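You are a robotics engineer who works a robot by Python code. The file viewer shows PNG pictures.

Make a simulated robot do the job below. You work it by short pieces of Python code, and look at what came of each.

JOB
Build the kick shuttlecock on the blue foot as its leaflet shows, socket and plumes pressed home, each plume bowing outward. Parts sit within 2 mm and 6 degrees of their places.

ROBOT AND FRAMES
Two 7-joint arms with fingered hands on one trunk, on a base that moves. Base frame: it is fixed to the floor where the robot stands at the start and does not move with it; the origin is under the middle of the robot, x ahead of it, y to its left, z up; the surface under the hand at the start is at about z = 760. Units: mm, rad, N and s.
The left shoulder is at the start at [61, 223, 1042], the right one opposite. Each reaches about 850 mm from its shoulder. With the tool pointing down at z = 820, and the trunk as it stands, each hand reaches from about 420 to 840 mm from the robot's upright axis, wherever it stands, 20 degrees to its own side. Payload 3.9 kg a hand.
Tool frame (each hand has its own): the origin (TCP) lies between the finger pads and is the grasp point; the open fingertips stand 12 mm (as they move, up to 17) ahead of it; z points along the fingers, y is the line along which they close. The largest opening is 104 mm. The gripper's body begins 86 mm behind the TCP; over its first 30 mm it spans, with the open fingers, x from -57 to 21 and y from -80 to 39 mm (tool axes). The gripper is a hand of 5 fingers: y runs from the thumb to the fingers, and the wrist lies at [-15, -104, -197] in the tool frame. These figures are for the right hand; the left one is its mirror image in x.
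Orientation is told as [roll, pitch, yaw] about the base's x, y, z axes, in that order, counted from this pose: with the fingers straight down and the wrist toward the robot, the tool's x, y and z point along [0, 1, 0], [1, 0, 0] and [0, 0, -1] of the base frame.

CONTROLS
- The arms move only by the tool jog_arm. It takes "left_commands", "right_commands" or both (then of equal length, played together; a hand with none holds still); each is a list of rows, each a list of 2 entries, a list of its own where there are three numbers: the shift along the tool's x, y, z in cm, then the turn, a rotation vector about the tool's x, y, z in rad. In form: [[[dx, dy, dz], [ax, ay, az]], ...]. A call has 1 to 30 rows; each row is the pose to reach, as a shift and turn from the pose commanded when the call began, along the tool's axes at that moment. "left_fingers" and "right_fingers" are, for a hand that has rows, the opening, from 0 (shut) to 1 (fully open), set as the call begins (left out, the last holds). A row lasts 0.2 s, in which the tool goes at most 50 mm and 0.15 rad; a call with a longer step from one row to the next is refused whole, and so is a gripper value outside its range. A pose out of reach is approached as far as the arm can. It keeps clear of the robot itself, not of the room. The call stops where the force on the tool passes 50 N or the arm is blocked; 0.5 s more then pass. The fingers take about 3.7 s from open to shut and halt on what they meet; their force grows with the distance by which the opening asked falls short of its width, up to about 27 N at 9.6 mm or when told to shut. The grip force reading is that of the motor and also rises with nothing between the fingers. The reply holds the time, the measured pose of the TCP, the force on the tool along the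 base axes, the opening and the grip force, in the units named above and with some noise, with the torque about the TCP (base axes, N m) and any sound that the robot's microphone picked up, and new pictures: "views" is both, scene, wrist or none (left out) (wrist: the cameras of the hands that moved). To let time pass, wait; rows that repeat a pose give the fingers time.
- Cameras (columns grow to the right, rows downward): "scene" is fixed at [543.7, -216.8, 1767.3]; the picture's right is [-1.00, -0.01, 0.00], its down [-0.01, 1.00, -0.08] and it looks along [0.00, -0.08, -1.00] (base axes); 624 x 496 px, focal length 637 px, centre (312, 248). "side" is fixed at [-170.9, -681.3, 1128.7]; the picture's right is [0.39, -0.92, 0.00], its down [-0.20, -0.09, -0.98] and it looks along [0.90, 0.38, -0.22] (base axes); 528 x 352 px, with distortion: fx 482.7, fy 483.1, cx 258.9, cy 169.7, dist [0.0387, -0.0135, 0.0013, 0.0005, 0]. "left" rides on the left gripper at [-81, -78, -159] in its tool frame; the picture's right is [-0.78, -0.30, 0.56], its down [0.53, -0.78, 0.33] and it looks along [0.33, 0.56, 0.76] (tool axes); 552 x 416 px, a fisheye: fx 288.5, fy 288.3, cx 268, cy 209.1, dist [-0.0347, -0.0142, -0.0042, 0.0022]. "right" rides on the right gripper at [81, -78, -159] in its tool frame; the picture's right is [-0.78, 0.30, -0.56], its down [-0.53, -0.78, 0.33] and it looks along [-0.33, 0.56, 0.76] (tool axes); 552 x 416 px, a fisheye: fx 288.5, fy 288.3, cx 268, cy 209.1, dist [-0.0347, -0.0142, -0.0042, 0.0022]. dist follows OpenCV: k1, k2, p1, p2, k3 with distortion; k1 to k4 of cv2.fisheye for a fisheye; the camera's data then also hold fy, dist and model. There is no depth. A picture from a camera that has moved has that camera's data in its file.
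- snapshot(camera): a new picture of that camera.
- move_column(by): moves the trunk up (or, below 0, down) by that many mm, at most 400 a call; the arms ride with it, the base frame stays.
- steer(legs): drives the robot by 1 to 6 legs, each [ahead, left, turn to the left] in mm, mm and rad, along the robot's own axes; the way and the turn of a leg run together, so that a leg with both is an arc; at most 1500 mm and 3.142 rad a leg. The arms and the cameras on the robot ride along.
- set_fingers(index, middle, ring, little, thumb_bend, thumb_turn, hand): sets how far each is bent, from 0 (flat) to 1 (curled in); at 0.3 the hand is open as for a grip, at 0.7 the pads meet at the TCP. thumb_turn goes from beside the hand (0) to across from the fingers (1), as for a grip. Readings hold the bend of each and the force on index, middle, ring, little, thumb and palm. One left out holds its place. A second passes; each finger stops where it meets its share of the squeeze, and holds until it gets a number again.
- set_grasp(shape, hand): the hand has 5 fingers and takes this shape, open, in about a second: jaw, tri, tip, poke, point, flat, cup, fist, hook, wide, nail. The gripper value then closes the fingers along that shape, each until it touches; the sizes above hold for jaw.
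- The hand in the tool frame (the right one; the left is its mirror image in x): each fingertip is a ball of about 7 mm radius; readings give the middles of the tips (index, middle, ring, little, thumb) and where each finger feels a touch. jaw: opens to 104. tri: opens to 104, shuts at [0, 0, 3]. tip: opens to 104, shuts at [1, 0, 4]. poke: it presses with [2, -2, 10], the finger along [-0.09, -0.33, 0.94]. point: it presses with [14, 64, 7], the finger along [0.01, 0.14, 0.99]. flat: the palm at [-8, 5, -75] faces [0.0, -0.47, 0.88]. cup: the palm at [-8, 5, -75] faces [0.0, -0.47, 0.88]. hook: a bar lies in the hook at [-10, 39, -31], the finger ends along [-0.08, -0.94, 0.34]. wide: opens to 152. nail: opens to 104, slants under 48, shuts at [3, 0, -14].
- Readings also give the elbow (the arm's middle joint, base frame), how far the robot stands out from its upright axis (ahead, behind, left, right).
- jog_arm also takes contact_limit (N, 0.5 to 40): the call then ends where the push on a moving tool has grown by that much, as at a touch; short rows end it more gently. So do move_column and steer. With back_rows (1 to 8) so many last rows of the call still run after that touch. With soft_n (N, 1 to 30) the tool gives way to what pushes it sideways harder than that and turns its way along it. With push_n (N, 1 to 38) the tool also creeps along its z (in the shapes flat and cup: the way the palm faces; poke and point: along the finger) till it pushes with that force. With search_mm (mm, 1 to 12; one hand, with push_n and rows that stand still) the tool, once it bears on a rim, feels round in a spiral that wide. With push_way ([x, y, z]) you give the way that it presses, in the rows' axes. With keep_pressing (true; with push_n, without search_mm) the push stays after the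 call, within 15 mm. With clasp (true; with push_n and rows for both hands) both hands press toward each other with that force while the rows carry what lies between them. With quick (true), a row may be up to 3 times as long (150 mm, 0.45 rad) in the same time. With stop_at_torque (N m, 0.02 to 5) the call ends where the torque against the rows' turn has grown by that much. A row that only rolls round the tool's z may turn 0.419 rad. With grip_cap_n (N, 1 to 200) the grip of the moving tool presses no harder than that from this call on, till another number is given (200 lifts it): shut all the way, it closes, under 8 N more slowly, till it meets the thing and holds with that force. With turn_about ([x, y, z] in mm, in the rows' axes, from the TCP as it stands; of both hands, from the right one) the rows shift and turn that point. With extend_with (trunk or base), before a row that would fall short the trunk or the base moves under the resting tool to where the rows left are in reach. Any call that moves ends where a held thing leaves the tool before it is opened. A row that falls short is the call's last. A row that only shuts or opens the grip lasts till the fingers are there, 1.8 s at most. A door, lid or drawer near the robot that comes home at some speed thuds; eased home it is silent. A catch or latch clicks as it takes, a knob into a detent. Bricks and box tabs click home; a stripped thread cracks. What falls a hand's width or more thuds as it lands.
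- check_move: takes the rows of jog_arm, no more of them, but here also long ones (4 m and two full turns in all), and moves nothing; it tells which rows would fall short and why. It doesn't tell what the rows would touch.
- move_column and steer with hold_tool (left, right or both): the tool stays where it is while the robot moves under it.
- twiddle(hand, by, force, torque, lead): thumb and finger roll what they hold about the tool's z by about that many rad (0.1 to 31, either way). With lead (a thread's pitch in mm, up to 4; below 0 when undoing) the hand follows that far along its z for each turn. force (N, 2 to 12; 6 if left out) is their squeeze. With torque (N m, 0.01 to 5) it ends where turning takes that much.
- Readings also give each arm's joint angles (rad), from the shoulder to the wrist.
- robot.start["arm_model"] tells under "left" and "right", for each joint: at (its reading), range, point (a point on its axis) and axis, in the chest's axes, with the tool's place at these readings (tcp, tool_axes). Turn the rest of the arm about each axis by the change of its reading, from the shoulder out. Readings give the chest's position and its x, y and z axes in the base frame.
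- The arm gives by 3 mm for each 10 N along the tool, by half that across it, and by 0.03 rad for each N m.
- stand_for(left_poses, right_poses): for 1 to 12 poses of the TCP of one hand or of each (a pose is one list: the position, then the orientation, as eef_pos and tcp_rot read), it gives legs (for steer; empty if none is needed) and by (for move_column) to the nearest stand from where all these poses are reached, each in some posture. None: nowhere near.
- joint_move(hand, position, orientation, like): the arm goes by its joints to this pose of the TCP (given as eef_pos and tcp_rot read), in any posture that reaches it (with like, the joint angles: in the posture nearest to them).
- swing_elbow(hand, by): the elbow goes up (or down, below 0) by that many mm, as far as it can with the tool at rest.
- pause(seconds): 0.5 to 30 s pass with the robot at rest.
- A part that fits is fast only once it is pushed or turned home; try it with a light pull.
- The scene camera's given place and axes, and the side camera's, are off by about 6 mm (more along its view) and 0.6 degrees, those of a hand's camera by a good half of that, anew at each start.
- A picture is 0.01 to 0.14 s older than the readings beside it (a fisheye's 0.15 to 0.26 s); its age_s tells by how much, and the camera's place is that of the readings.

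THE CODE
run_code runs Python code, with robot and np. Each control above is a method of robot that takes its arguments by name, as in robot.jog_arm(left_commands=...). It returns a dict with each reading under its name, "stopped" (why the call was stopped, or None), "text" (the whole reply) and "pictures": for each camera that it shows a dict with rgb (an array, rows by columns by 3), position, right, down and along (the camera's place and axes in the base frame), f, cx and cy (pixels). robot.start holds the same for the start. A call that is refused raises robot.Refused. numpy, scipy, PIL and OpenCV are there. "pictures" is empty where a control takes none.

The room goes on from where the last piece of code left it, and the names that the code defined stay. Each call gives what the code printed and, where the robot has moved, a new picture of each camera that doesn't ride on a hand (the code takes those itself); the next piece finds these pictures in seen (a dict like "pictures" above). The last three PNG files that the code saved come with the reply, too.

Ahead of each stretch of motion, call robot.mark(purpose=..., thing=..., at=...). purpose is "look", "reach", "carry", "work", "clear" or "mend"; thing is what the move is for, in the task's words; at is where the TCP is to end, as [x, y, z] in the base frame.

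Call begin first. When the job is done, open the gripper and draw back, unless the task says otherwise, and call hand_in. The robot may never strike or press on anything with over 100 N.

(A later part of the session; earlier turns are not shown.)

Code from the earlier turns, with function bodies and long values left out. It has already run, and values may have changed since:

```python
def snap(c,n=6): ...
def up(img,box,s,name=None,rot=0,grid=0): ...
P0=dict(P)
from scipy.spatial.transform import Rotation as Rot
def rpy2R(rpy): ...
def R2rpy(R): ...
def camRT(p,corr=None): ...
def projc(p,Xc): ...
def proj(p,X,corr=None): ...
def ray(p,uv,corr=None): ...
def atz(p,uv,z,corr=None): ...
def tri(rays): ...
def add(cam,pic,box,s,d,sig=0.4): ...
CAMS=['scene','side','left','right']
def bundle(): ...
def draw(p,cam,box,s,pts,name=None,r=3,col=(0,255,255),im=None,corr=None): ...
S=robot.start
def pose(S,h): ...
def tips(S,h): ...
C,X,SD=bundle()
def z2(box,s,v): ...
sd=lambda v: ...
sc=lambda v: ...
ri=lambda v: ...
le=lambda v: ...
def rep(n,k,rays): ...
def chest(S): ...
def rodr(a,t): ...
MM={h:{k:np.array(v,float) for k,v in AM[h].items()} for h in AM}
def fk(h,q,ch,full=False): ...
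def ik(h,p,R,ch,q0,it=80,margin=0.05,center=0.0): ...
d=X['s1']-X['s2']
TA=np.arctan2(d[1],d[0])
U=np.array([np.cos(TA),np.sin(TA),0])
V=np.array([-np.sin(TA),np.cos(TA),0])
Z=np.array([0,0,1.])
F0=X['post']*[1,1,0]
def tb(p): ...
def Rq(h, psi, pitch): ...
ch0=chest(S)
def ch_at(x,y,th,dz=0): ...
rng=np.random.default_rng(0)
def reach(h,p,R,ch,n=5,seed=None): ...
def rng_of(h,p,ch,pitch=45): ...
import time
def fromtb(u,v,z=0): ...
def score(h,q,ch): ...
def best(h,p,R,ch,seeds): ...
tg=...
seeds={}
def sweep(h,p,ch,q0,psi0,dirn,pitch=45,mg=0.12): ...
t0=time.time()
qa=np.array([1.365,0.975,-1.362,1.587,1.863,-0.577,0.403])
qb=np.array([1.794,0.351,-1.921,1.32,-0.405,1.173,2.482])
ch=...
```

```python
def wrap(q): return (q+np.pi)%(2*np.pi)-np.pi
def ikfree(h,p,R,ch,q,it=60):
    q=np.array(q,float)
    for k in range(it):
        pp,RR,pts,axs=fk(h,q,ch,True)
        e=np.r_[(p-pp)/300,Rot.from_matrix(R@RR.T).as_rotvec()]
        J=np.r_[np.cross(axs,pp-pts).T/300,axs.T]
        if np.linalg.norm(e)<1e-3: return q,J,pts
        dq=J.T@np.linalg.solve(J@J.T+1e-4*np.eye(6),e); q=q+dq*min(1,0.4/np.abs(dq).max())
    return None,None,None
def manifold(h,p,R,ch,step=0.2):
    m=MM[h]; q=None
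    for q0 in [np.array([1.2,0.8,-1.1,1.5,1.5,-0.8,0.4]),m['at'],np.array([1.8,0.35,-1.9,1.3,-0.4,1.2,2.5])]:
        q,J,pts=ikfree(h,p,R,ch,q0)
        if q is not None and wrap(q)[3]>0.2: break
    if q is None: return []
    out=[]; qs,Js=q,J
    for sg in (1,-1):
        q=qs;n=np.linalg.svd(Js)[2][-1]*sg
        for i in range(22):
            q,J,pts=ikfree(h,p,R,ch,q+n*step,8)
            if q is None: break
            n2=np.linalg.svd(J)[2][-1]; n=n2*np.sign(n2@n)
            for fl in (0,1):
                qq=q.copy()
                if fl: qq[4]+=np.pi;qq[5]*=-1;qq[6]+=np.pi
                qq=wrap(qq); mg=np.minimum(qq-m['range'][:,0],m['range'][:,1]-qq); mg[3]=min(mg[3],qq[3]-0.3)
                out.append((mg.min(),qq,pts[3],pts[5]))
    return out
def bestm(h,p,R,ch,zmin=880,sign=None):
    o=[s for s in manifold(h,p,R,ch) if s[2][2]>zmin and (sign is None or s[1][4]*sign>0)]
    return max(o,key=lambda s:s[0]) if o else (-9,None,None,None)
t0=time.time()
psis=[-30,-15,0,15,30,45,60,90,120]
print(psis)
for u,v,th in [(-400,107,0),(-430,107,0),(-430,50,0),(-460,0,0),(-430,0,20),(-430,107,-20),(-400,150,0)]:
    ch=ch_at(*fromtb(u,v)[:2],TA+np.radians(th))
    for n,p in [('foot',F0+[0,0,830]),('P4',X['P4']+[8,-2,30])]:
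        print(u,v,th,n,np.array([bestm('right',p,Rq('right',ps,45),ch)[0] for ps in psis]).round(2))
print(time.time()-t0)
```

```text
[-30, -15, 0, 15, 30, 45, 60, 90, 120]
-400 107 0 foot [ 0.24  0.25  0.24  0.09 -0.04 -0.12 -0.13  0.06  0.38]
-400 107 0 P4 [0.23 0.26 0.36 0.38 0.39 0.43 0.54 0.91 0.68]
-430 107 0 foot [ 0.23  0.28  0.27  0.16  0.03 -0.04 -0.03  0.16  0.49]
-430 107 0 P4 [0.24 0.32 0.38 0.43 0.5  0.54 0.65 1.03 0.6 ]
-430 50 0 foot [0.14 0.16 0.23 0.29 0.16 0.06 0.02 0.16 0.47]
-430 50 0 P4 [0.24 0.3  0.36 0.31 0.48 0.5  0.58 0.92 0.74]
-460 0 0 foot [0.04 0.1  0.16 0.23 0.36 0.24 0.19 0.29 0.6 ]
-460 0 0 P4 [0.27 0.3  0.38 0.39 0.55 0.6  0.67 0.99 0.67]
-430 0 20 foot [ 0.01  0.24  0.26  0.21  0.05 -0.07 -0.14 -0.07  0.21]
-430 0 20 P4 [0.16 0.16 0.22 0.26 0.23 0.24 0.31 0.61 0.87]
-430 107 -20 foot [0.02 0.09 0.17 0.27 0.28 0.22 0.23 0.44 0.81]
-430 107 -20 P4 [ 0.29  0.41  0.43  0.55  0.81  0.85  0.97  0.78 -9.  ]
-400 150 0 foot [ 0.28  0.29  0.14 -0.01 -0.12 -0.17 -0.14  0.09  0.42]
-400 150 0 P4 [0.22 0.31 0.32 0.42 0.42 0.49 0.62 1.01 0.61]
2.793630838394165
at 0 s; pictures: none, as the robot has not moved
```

```python
up(P0['right']['rgb'],(230,280,430,416),5,'a.png',grid=10)
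up(P0['side']['rgb'],(440,240,528,352),7,'b.png',grid=10)
for n,cam,uv,z in [('shuttle base','side',(513,350),765),('white','right',(316,332),790),('plate','scene',(405,11),760),('wood','right',(377,364),765),('wood','right',(333,323),765),('wood2','right',(383,414),765)]:
    print(n,tb(atz(P0[cam],uv,z,C[cam])))
print(tb(tri([ray(P0['side'],(514,335),C['side']),ray(P0['right'],(316,330),C['right'])])))
def plan(th):
    f=F0+[0,0,830];g=np.array([8,-2,30])
    return [(X['P4']+g,105),(f,195+th),(X['P3']+g,150),(f,60+th),(X['P2']+g,175),(f,175+th),(X['P1']+g,182),(f,45),(f,2+th)]
for u,v,hd in [(-430,0,0),(-430,50,-20),(-450,0,0),(-440,20,0),(-400,50,-15),(-380,100,-17),(-380,50,-17),(-500,0,17),(-500,-50,17),(-450,-40,0)]:
    ch=ch_at(*fromtb(u,v)[:2],TA+np.radians(hd))
    for th in (0,15):
        print(u,v,hd,th,np.array([bestm('right',p,Rq('right',ps,45),ch,zmin=950,sign=1)[0] for p,ps in plan(th)]).round(2))
```

```text
shuttle base [ 105.069 -467.738  765.   ]
white [  55.021 -535.804  790.   ]
plate [  -9.401 -445.692  760.   ]
wood [ 123.453 -804.146  765.   ]
wood [ 117.025 -586.089  765.   ]
wood2 [  13.007 -943.286  765.   ]
[  24.541 -488.571  836.744]
-430 0 0 0 [0.84 0.34 0.56 0.11 0.29 0.57 0.38 0.17 0.13]
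-430 0 0 15 [0.84 0.19 0.56 0.11 0.29 0.42 0.38 0.17 0.23]
-430 50 -20 0 [ 0.57 -9.   -9.    0.28 -9.    0.32  0.    0.3   0.07]
-430 50 -20 15 [ 0.57 -9.   -9.    0.33 -9.   -0.04  0.    0.3   0.17]
-450 0 0 0 [0.81 0.3  0.48 0.16 0.22 0.56 0.34 0.22 0.16]
-450 0 0 15 [0.81 0.09 0.48 0.17 0.22 0.36 0.34 0.22 0.22]
-440 20 0 0 [0.78 0.32 0.5  0.1  0.24 0.56 0.34 0.15 0.18]
-440 20 0 15 [0.78 0.16 0.5  0.12 0.24 0.38 0.34 0.15 0.28]
-400 50 -15 0 [0.76 0.27 0.29 0.12 0.09 0.49 0.25 0.15 0.09]
-400 50 -15 15 [0.76 0.07 0.29 0.16 0.09 0.3  0.25 0.15 0.16]
-380 100 -17 0 [0.7  0.27 0.26 0.03 0.04 0.45 0.24 0.04 0.13]
-380 100 -17 15 [0.7  0.13 0.26 0.1  0.04 0.32 0.24 0.04 0.22]
-380 50 -17 0 [0.78 0.3  0.42 0.09 0.17 0.52 0.29 0.12 0.06]
-380 50 -17 15 [0.78 0.13 0.42 0.12 0.17 0.34 0.29 0.12 0.13]
-500 0 17 0 [0.71 0.34 0.51 0.08 0.24 0.55 0.33 0.12 0.28]
-500 0 17 15 [0.71 0.16 0.51 0.1  0.24 0.38 0.33 0.12 0.27]
-500 -50 17 0 [0.86 0.32 0.56 0.17 0.3  0.56 0.37 0.21 0.29]
-500 -50 17 15 [0.86 0.14 0.56 0.17 0.3  0.41 0.37 0.21 0.28]
-450 -40 0 0 [0.91 0.28 0.53 0.24 0.28 0.57 0.36 0.29 0.1 ]
-450 -40 0 15 [0.91 0.   0.53 0.24 0.28 0.37 0.36 0.29 0.18]
at 0 s; pictures: a.png, b.png
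```

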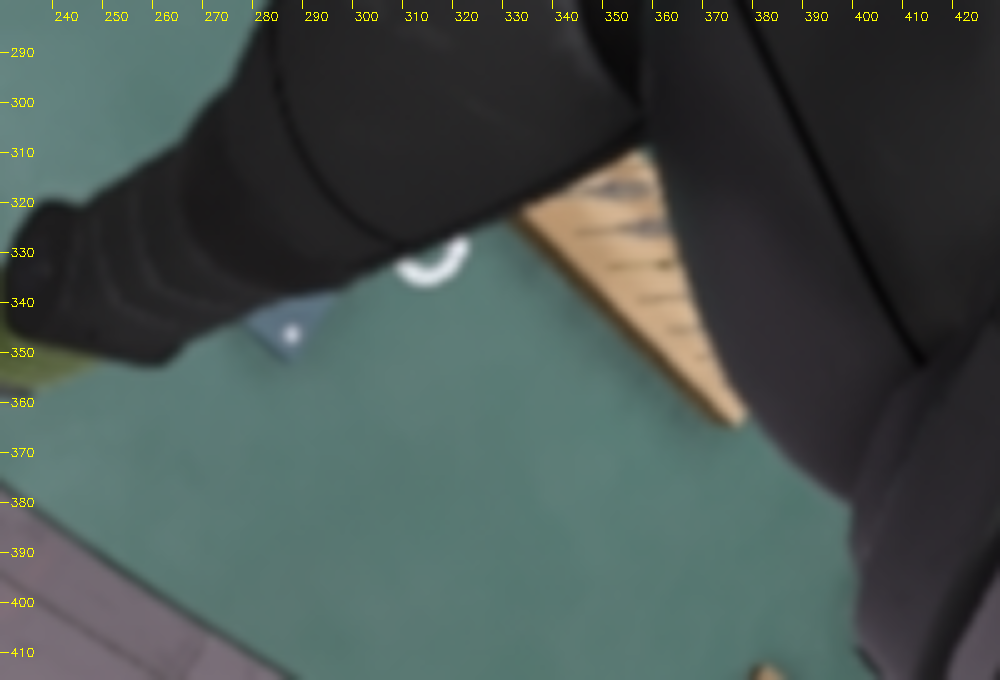

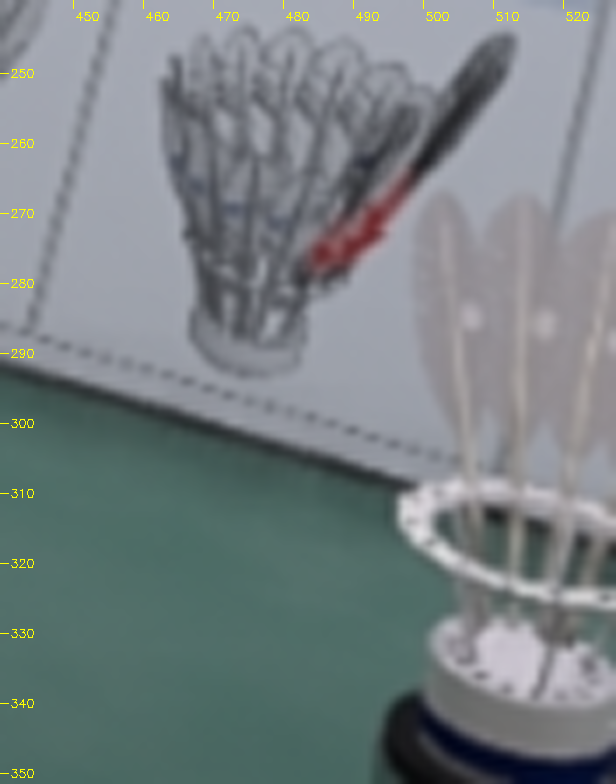

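```python
def rows_from(p0,R0_,poses):
    return [[(R0_.T@(p-p0)/10).tolist(),Rot.from_matrix(R0_.T@R).as_rotvec().tolist()] for p,R in poses]
print('L2 top-left',tb(tri([ray(P0['side'],(425.5,123),C['side']),ray(P0['right'],(362,90.5),C['right'])])))
for u,v,hd in [(-500,-50,17.4),(-510,-70,17.4),(-500,-90,17.4),(-520,-70,17.4)]:
    ch=ch_at(*fromtb(u,v)[:2],TA+np.radians(hd))
    print(u,v,hd,fromtb(u,v),np.array([bestm('right',p,Rq('right',ps,45),ch,zmin=980,sign=1)[0] for p,ps in plan(0)]).round(2))
b=fromtb(-505,-75)
p0,Rr=pose(S,'right')
poses=[(p-b,Rq('right',ps,45)) for p,ps in plan(0)]
r=robot.check_move(right_commands=rows_from(p0,Rr,poses))
print(r)
```

```text
L2 top-left [ 373.817 -226.177 1022.478]
-500 -50 17.4 [  38.532 -177.094    0.   ] [0.7  0.33 0.43 0.16 0.31 0.46 0.37 0.21 0.29]
-510 -70 17.4 [  23.006 -193.187    0.   ] [0.75 0.31 0.43 0.23 0.3  0.46 0.37 0.22 0.27]
-500 -90 17.4 [  26.565 -215.262    0.   ] [0.83 0.33 0.33 0.21 0.34 0.47 0.42 0.25 0.21]
-520 -70 17.4 [  13.464 -190.195    0.   ] [0.73 0.28 0.43 0.25 0.25 0.45 0.36 0.2  0.25]
{'stopped': None, 'text': "right hand would fall short: row 9 (row 9: the arm would meet the robot's body; short by 0.0 mm and 0.314 rad; another posture of the arm reaches the last pose; with extend_with the robot looks for a place from which the rows are in reach)\nright fingertips at the last pose, as now bent (base frame): [[495.0, -136.0, 834.0], [484.0, -134.0, 822.0], [469.0, -130.0, 812.0], [447.0, -121.0, 815.0], [521.0, -22.0, 831.0]]", 'right hand would fall short': "row 9 (row 9: the arm would meet the robot's body; short by 0.0 mm and 0.314 rad; another posture of the arm reaches the last pose; with extend_with the robot looks for a place from which the rows are in reach)", 'right fingertips at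 the last pose, as now bent (base frame)': [[495.0, -136.0, 834.0], [484.0, -134.0, 822.0], [469.0, -130.0, 812.0], [447.0, -121.0, 815.0], [521.0, -22.0, 831.0]], 'pictures': {}}
at 0 s; pictures: scene, side
```

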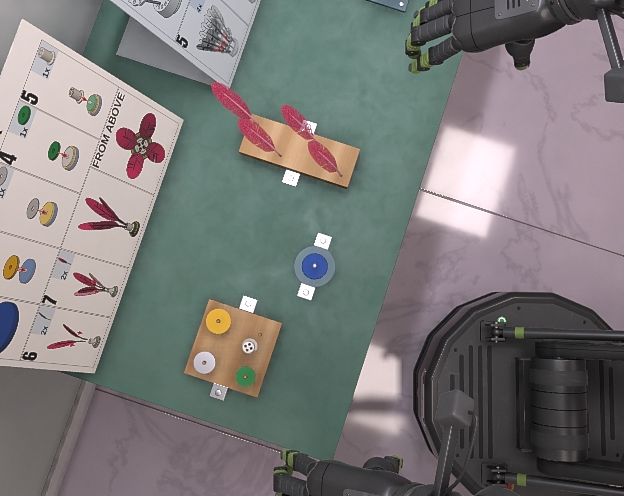

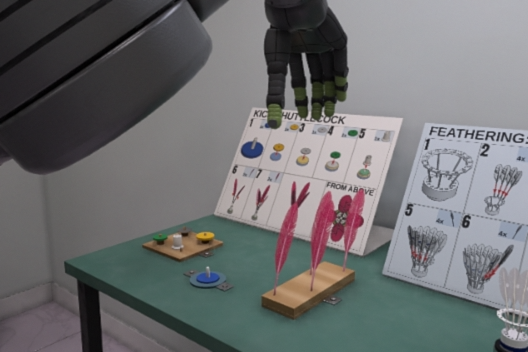

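```python
def show(r,h):
    print('stopped:',r.get('stopped'),'| t',r.get('clock'))
    for k in r:
        if k.startswith(h+'_') or k not in robot.start: print('  ',k,r[k])
robot.mark(purpose='reach',thing='yellow disc',at=[677,-191,783])
S=robot.steer(legs=[[22,-190,0]])
print(S['robot x, y, heading'],S['stopped'])
P1_={c:snap(c,12) for c in CAMS}; S1=S
S=robot.set_grasp(shape='tri',hand='left')
show(S,'left')
up(P1_['left']['rgb'],(0,0,552,416),2,'a.png',grid=50)
up(P1_['right']['rgb'],(0,0,552,416),2,'b.png',grid=50);
```

```text
[24.2, -190.7, -0.004] None
stopped: None | t 3.2
   left_eef_pos [523.8, -243.8, 1051.8]
   left_tcp_rot [0.002, 0.002, -0.001]
   left_ft_force [1.0, 0.3, 0.2]
   left_ft_torque [0.02, 0.02, 0.0]
   left_grip_width 102.0
   left_grasp_force 0.1
   left_shape tri
   left_bend [0.31, 0.3, 0.93, 0.92, 0.3, 0.97]
   left_finger forces [0.0, 0.0, 0.1, 0.1, 0.0, 0.0]
   left_fingertips [[-8.6, 57.6, 2.5], [8.9, 59.1, 3.9], [24.6, -7.5, -53.2], [36.4, -9.0, -55.4], [-0.2, -59.1, 2.1]]
   left_joint angles [1.874, 0.061, -1.035, 1.588, 1.0, -2.011, 1.253]
   left_elbow [409.9, 32.5, 1090.2]
at 3 s; pictures: scene, side, a.png, b.png
```

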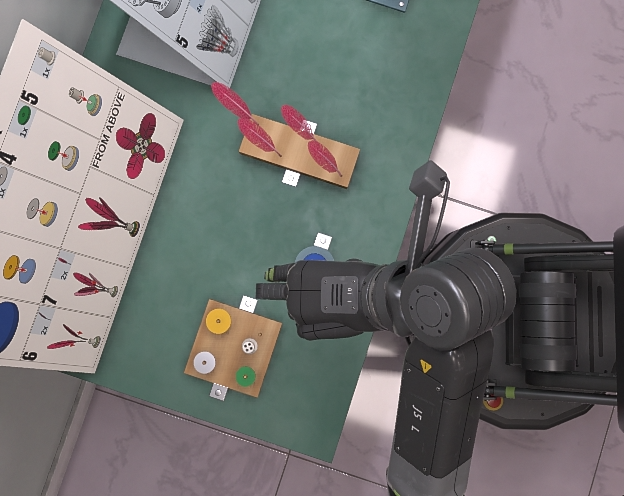

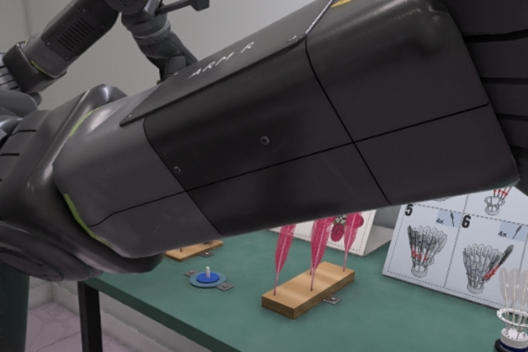

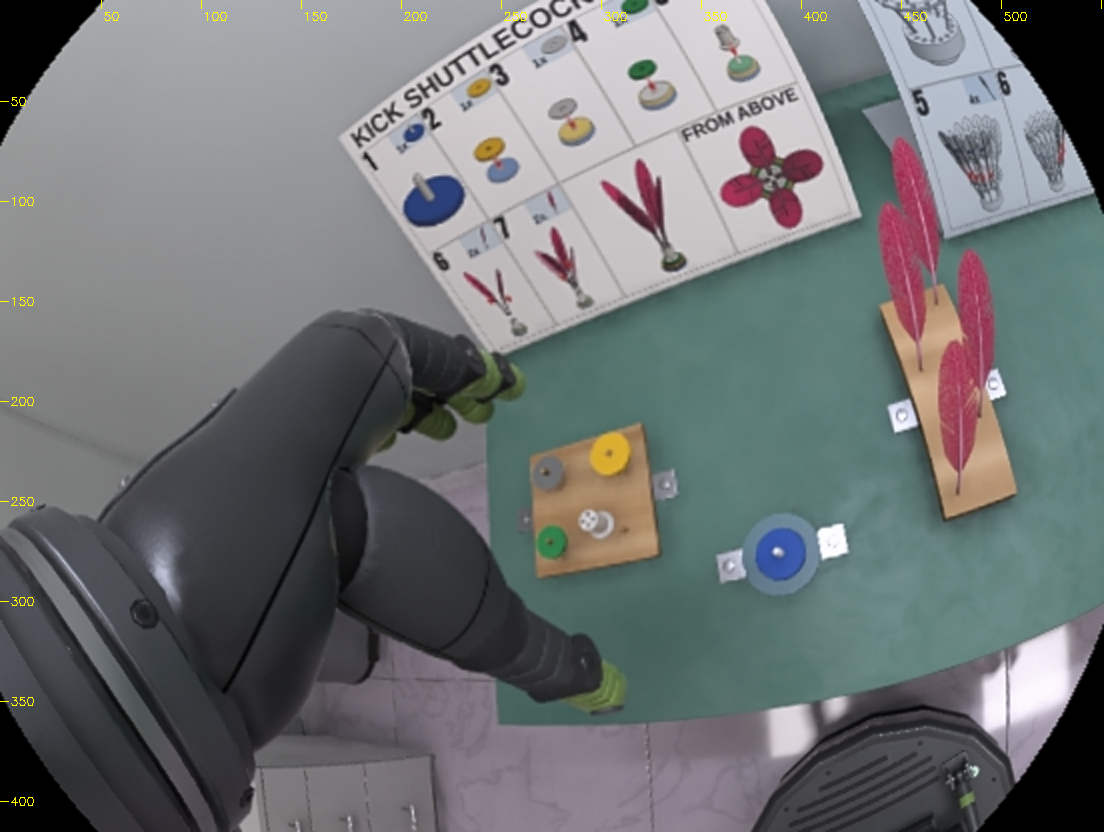

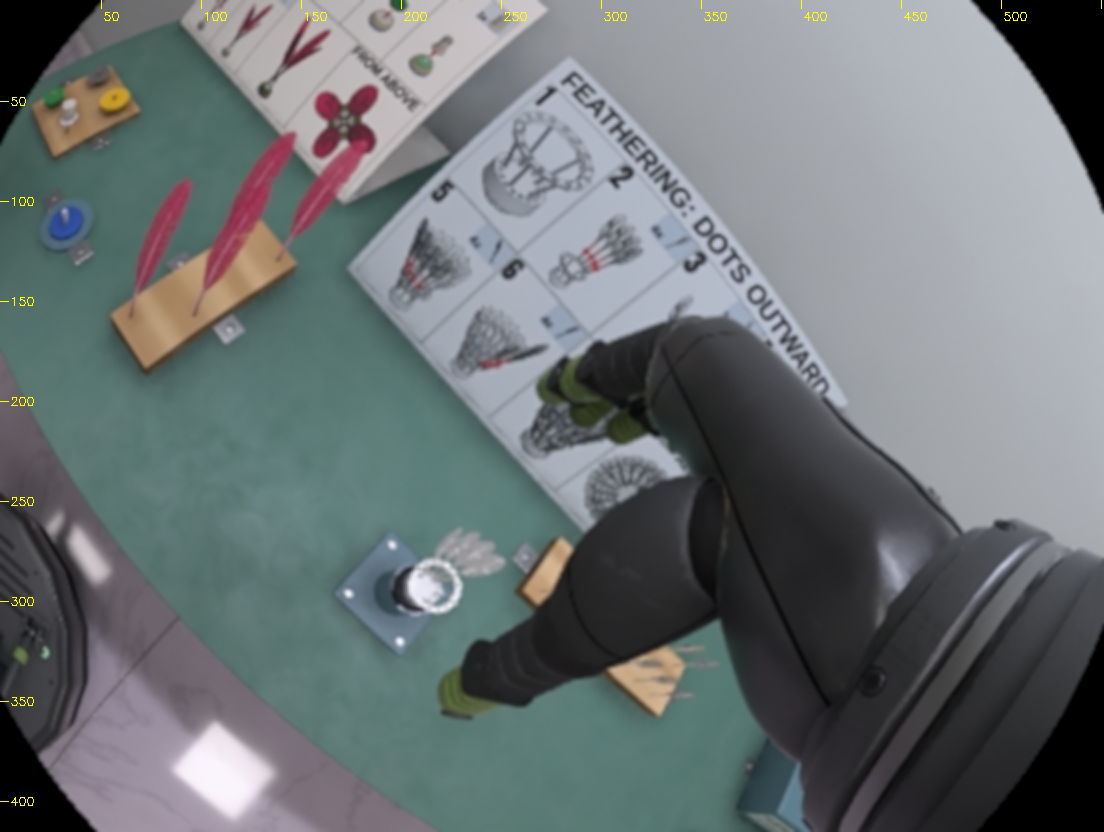

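```python
r=robot.snapshot(camera='left'); print(list(r.keys()))
def snap(c,n=8,verbose=False):
    ps=[robot.snapshot(camera=c)['pictures'][c] for i in range(n)]
    p=dict(ps[-1]); fl=np.mean([q['rgb'].astype(np.float32) for q in ps],0)
    p['rgb']=np.clip(fl+0.5,0,255).astype(np.uint8)
    for k in ['position','right','down','along']:
        a=np.array([q[k] for q in ps]); p[k]=a.mean(0)
        if verbose: print(k,a.std(0)*1000)
    return p
P1_['left']=snap('left',16,True); P1_['right']=snap('right',24)
allp=np.array(list(X.values()))
draw(P1_['left'],'left',(250,200,435,305),7,allp,'a.png',r=2)
draw(P1_['left'],'left',(415,60,525,270),5,allp,'b.png',r=2)
draw(P1_['right'],'right',(10,25,195,195),6,allp,'c.png',r=2);
```

```text
['stopped', 'text', 'taken', 'pictures']
position [0. 0. 0.]
right [0. 0. 0.]
down [0. 0. 0.]
along [0. 0. 0.]
at 3 s; pictures: a.png, b.png, c.png
```

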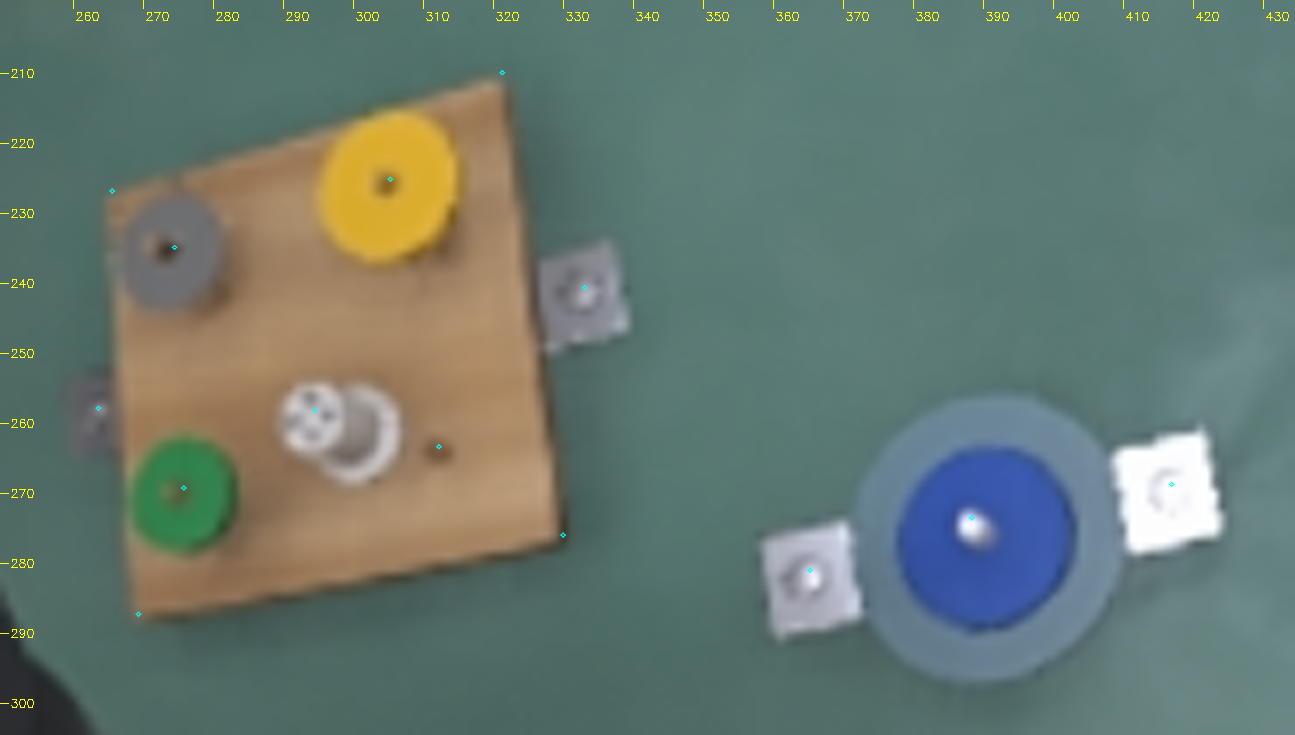

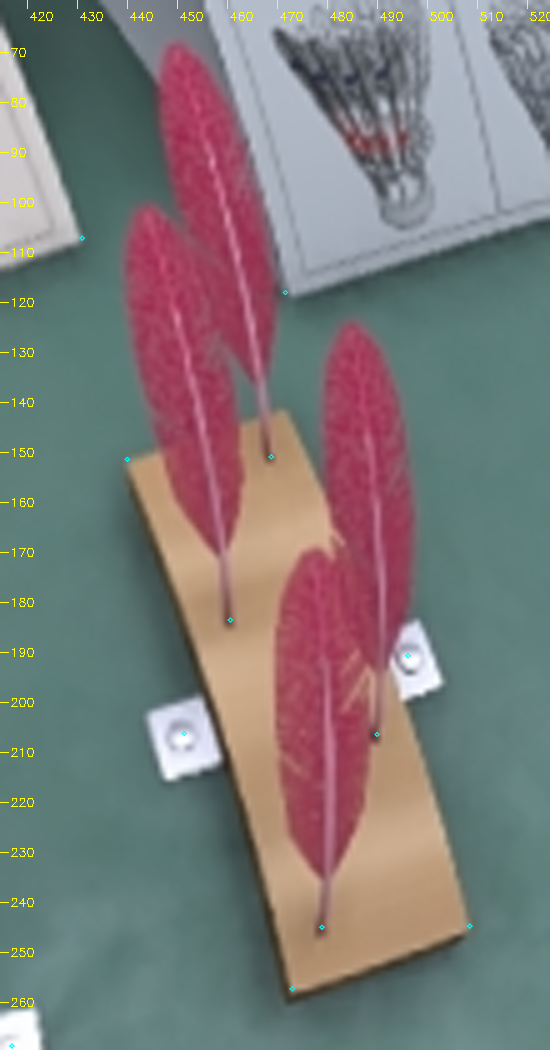

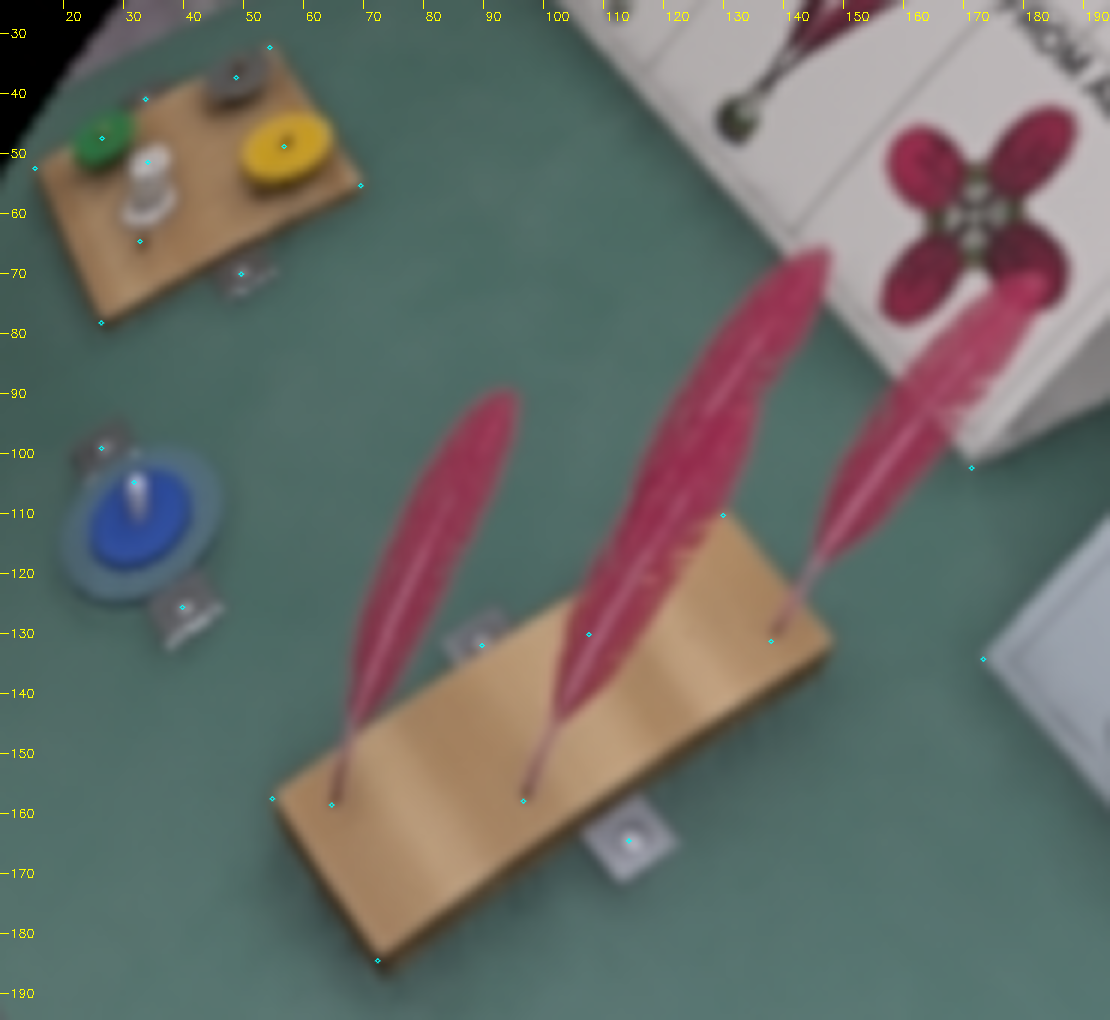

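```python
add('left',P1_['left'],(250,200),7,dict(post=(972,525),A=(1169,492),B=(808,578),c1=(500,79),c2=(562,541),c3=(133,620),c4=(107,196),yel=(388,186),gry=(171,252),grn=(183,494),sock=(313,417),peg=(437,452),b1=(583,293),b2=(96,414)))
add('left',P1_['left'],(415,60),5,dict(s1=(126,463),s2=(291,993),s3=(469,930),s4=(286,408),P1=(321,931),P2=(376,738),P3=(229,624),P4=(269,458),sb1=(182,737),sb2=(408,659),Lbr=(80,242),Mbl=(287,296)))
add('right',P1_['right'],(10,25),6,dict(post=(137,481),A=(186,606),c1=(364,183),c2=(104,320),c3=(37,167),yel=(287,145),s1=(726,510),s2=(275,794),s3=(381,956),s4=(835,639),P1=(335,801),P2=(527,797),P4=(776,636),sb2=(631,838),Lbr=(974,465),Mbl=(984,657)),0.5)
from scipy.spatial.transform import Slerp
from scipy.ndimage import gaussian_filter1d
def path(start,wps,vmax=35.,wmax=0.11,blend=12.,nmin=2):
    # flowing path through waypoints; returns list of (p,R), one for each row
    pts=[start]+[(np.array(p,float),R) for p,R in wps]
    seg=[max(np.linalg.norm(b[0]-a[0]),Rot.from_matrix(a[1].T@b[1]).magnitude()*vmax/wmax,1e-3) for a,b in zip(pts,pts[1:])]
    s=np.r_[0,np.cumsum(seg)]; L=s[-1]; g=np.linspace(0,L,600)
    Pp=np.stack([np.interp(g,s,[p[0][i] for p in pts]) for i in range(3)],1)
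    Q=Slerp(s,Rot.from_matrix([p[1] for p in pts]))(np.clip(g,0,L)).as_quat()
    for i in range(1,len(Q)):
        if Q[i]@Q[i-1]<0: Q[i]*=-1
    A=np.c_[Pp,Q]
    if len(pts)>2 and blend>0:
        E=np.r_[2*A[0]-A[:0:-1],A,2*A[-1]-A[-2::-1]]; A=gaussian_filter1d(E,blend/(L/599),axis=0)[599:599+600]
    n=max(nmin,int(np.ceil(L/vmax))+(2 if L>vmax else 0))
    w=np.ones(n)
    if n>=5: w[[0,-1]]=0.35; w[[1,-2]]=0.75
    elif n>=3: w[[0,-1]]=0.5
    t=np.cumsum(w)/w.sum()*L
    B=np.stack([np.interp(t,g,A[:,i]) for i in range(7)],1)
    return [(b[:3],Rot.from_quat(b[3:]).as_matrix()) for b in B]
LOG=[]
def jog(h,poses,fingers=None,base=None,**kw):
    global S
    p0,R_=base if base is not None else pose(S,h)
    a={h+'_commands':rows_from(p0,R_,poses)}
    if fingers is not None: a[h+'_fingers']=fingers
    S=robot.jog_arm(**a,**kw); LOG.append({k:v for k,v in S.items() if k!='pictures'}); return S
def check(h,poses):
    p0,R_=pose(S,h); r=robot.check_move(**{h+'_commands':rows_from(p0,R_,poses)}); print(r['text'].split('\n')[0]); return 'row' not in str(r.get(h+' hand would fall short','')) or 'no row' in str(r.get(h+' hand would fall short',''))
def go(h,wps,fingers=None,vmax=35.,wmax=0.11,blend=12.,hold=0,**kw):
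    ps=path(pose(S,h),wps,vmax,wmax,blend); ps+=[ps[-1]]*hold
    assert len(ps)<=30,len(ps)
    return jog(h,ps,fingers,**kw)
RD=rpy2R([0,0,TA])
print(check('left',[(X['yel']+[0,0,45],RD),(X['yel'],RD),(X['post']+[0,0,30],RD),(X['post']+[0,0,-15],RD),(X['gry'],RD),(X['post'],RD),(X['grn'],RD),(X['sock'],RD)]))
```

```text
every row is in reach
True
at 3 s; pictures: scene, side
```

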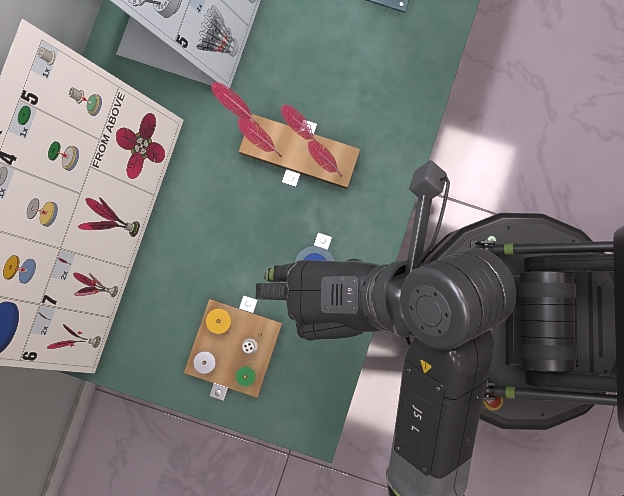

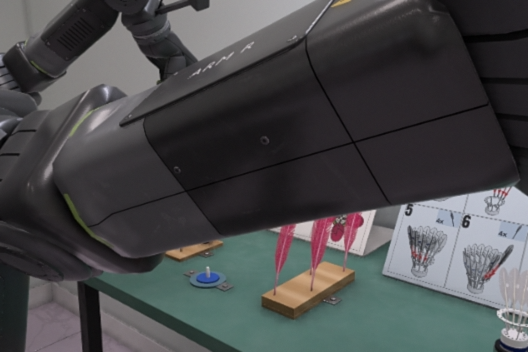

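```python
robot.mark(purpose='reach',thing='yellow disc',at=[677,-191,783])
go('left',[(X['yel']+[-8,-3,70],RD),(X['yel']+[0,0,32],RD)],fingers=0.56,blend=25)
show(S,'left'); print(S['chest position'])
L2=snap('left',10); SC2=snap('scene',3); RI2=snap('right',16); S2=S
up(L2['rgb'],(0,0,552,416),2,'a.png',grid=50)
im=draw(L2,'left',(190,170,400,400),5,allp,r=2)
draw(L2,'left',(190,170,400,400),5,tips(S,'left')[[0,1,4]],'b.png',r=7*288/195*5,im=im);
```

```text
stopped: None | t 6.5
   left_eef_pos [677.6, -191.4, 813.5]
   left_tcp_rot [0.001, -0.004, -0.303]
   left_ft_force [-0.9, 0.9, -0.8]
   left_ft_torque [-0.01, 0.0, -0.02]
   left_grip_width 57.9
   left_grasp_force 0.0
   left_shape tri
   left_bend [0.48, 0.47, 0.95, 0.96, 0.48, 1.0]
   left_finger forces [0.0, 0.1, 0.0, 0.0, 0.0, 0.0]
   left_fingertips [[-9.2, 35.6, 3.8], [9.3, 36.1, 4.7], [24.7, -7.7, -54.5], [36.3, -8.3, -61.5], [-0.3, -37.2, 3.4]]
   left_joint angles [1.559, 0.271, -1.354, 1.295, 0.918, -1.182, 0.754]
   left_elbow [399.5, 98.9, 985.2]
   left joints allow a turn about the tool's z of [1.222, -1.571]
[47.0, -194.0, 1048.1]
at 7 s; pictures: scene, side, a.png, b.png
```

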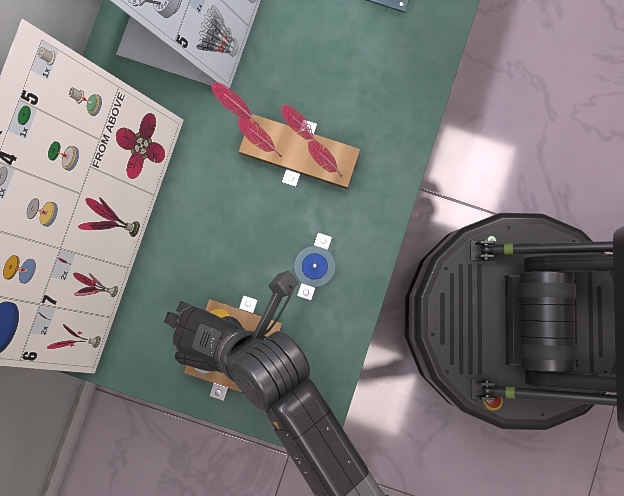

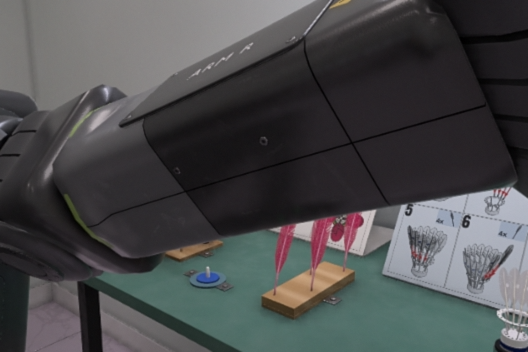

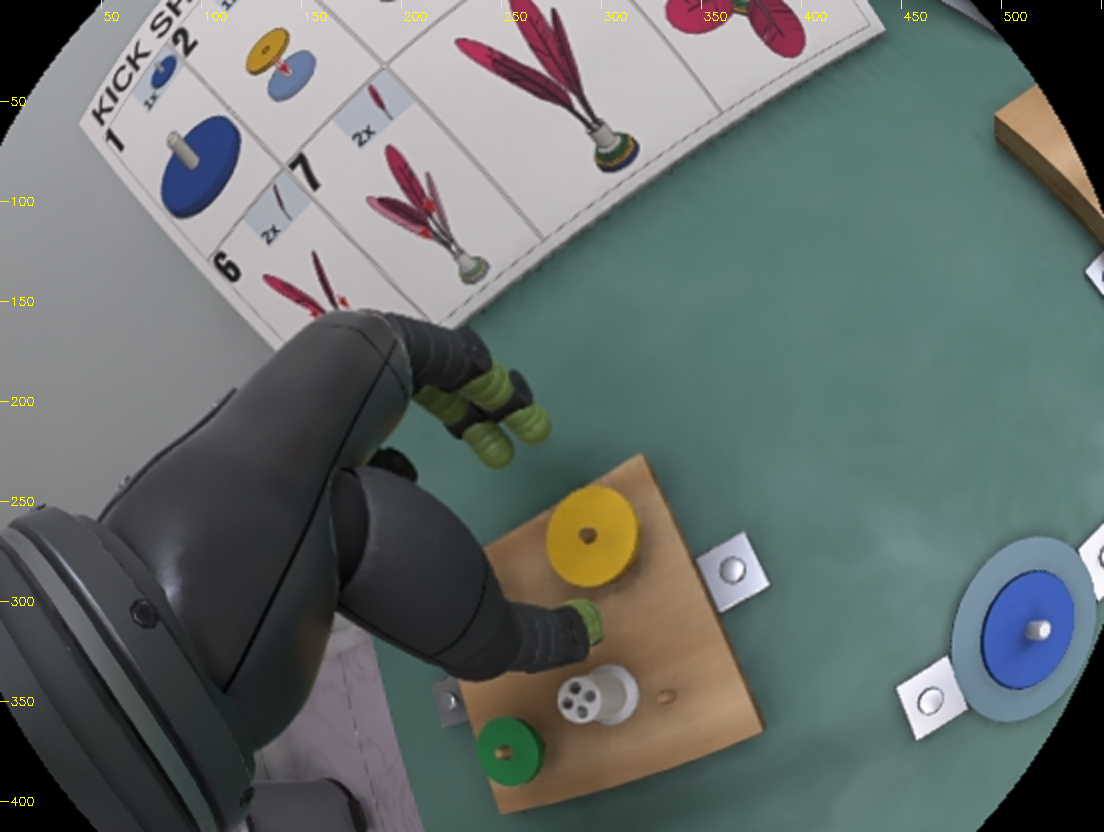

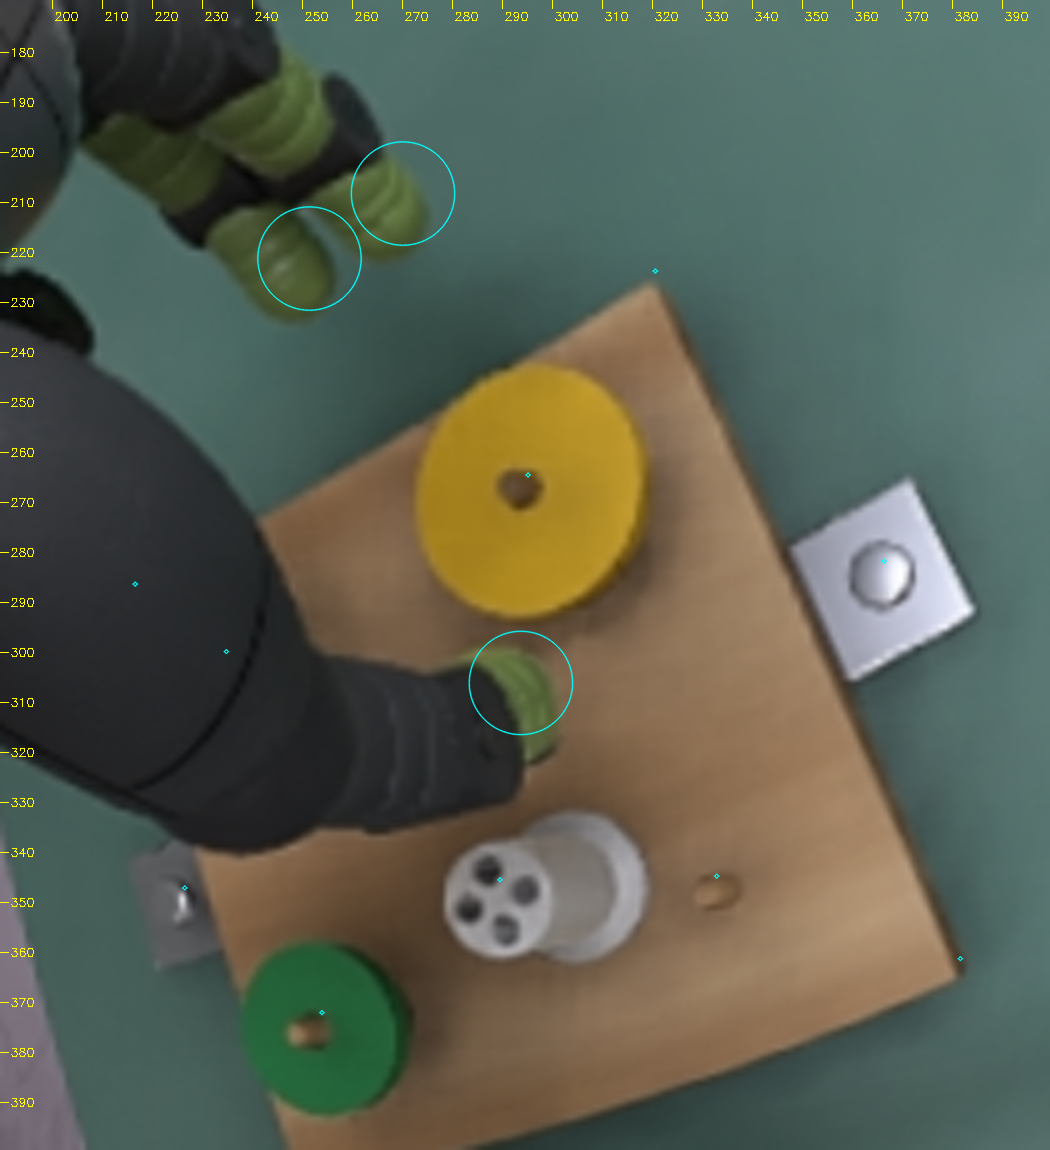

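```python
for p,s_,h in [(P0['left'],robot.start,'left'),(L2,S2,'left'),(P0['right'],robot.start,'right'),(RI2,S2,'right')]:
    t,R=pose(s_,h); Rc,tc=camRT(p); print(R.T@(tc-t),Rot.from_matrix(R.T@Rc).as_rotvec()*1000)
add('left',L2,(190,170),5,dict(c1=(653,282),c2=(959,977),yel=(529,489),grn=(321,1027),sock=(497,899),peg=(713,892),b1=(881,575),b2=(180,902)))
draw(L2,'left',(440,250,552,380),7,allp,'a.png',r=2)
draw(L2,'left',(400,0,552,110),5,allp,'b.png',r=2)
draw(P1_['right'],'right',(200,160,340,370),5,tips(S1,'right'),'c.png',r=7*288/200*5);
```

```text
[ -81.503  -77.502 -159.909] [ -672.893  -671.753 -2507.655]
[ -79.62   -79.612 -159.999] [ -672.912  -671.462 -2507.347]
[  82.015  -78.853 -158.061] [-674.264  673.187 2507.117]
[  79.284  -79.034 -158.949] [-672.892  677.02  2505.475]
at 7 s; pictures: a.png, b.png, c.png
```

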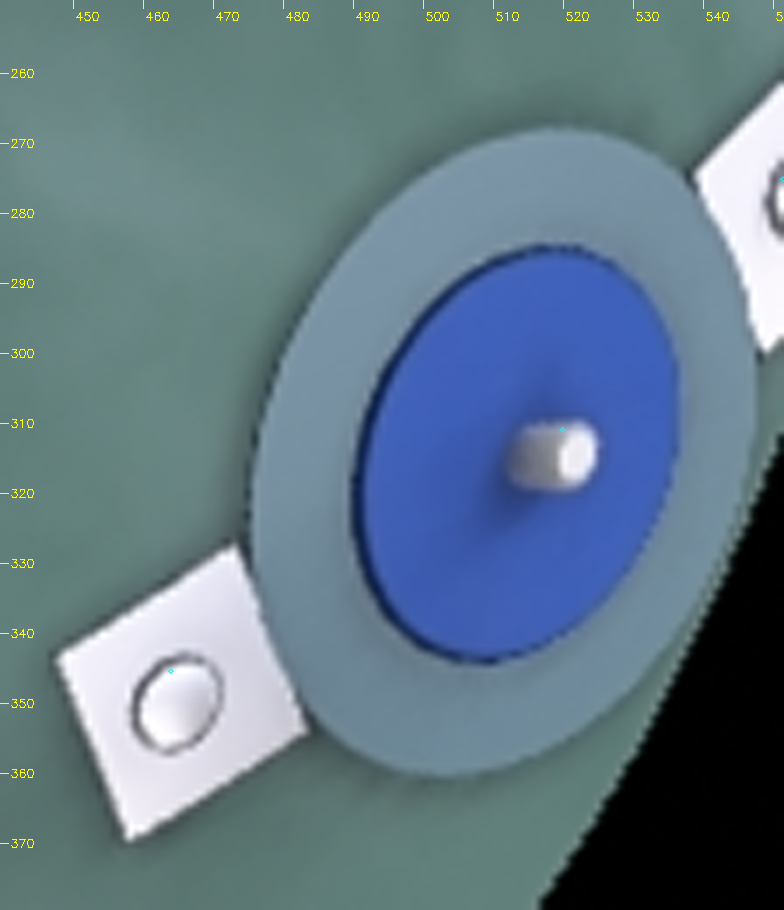

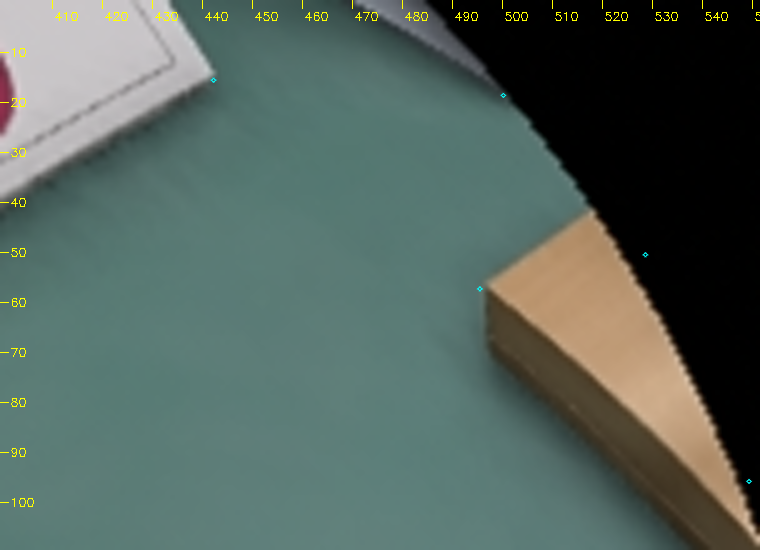

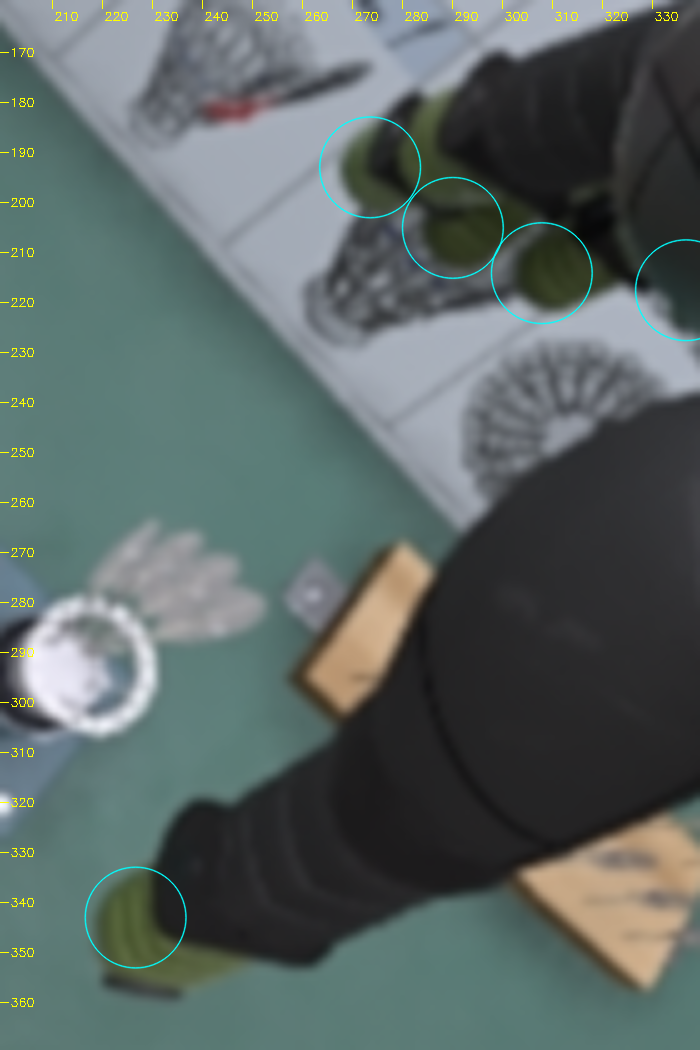

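```python
for s_ in (S1,S2): print(s_['right_eef_pos'],s_['right_tcp_rot'],s_['robot x, y, heading'],s_['chest position'],s_['chest axes'],s_['right_joint angles'])
for p in (P1_['right'],RI2): print(p['position'],p['along']*1000,p['right']*1000)
for i in range(3):
    r=robot.snapshot(camera='right'); p=r['pictures']['right']; print(p['position'],p['along']*1000,r['text'])
for i in range(2):
    r=robot.snapshot(camera='left'); p=r['pictures']['left']; print(p['position'],p['along']*1000,L2['position'])
for s_ in (robot.start,S1,S2):
    for h in ('left','right'):
        p,R=fk(h,s_[h+'_joint angles'],chest(s_)); t,Rr=pose(s_,h); print(h,t-p,Rot.from_matrix(Rr@R.T).as_rotvec()*1000)
```

```text
[386.3, -684.6, 1075.7] [0.002, 0.004, -0.003] [24.2, -190.7, -0.004] [44.9, -192.6, 1048.6] [[0.9838, -0.0026, -0.179], [0.0031, 1.0, 0.0021], [0.179, -0.0026, 0.9838]] [0.935, 2.005, -0.281, 1.827, 1.962, -1.325, 0.12]
[386.4, -685.0, 1075.5] [0.002, 0.005, -0.003] [24.2, -190.7, -0.004] [47.0, -194.0, 1048.1] [[0.9837, -0.0026, -0.18], [0.003, 1.0, 0.0019], [0.18, -0.0024, 0.9837]] [0.939, 2.005, -0.283, 1.826, 1.962, -1.325, 0.119]
[ 308.3 -605.9 1235. ] [ 554.2 -332.4 -763.2] [ 295.5 -778.5  553.7]
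[ 308.4 -605.8 1235. ] [ 554.1 -332.6 -763.2] [ 295.5 -778.5  553.8]
[ 308.4 -605.8 1235. ] [ 554.1 -332.6 -763.2] taken
[ 308.4 -605.8 1235. ] [ 554.1 -332.6 -763.2] taken
[ 308.4 -605.8 1235. ] [ 554.1 -332.6 -763.2] taken
[ 577.2 -243.6  973.1] [ 632.8  152.7 -759.1] [ 577.2 -243.6  973.1]
[ 577.2 -243.6  973.1] [ 632.8  152.7 -759.1] [ 577.2 -243.6  973.1]
left [ 0.884 -1.133 -2.035] [2.021 1.301 0.918]
right [ 1.335 -2.331 -2.487] [ 1.134 -0.198  1.956]
left [ 1.133 -3.953 -0.635] [1.366 0.373 1.87 ]
right [ 1.905 -3.409 -2.964] [ 1.345  1.489 -1.229]
left [-0.457 -2.861 -1.496] [ 0.724 -1.474  1.539]
right [-0.002 -1.902 -3.087] [ 1.179  4.08  -0.662]
at 7 s; pictures: none, as the robot has not moved
```

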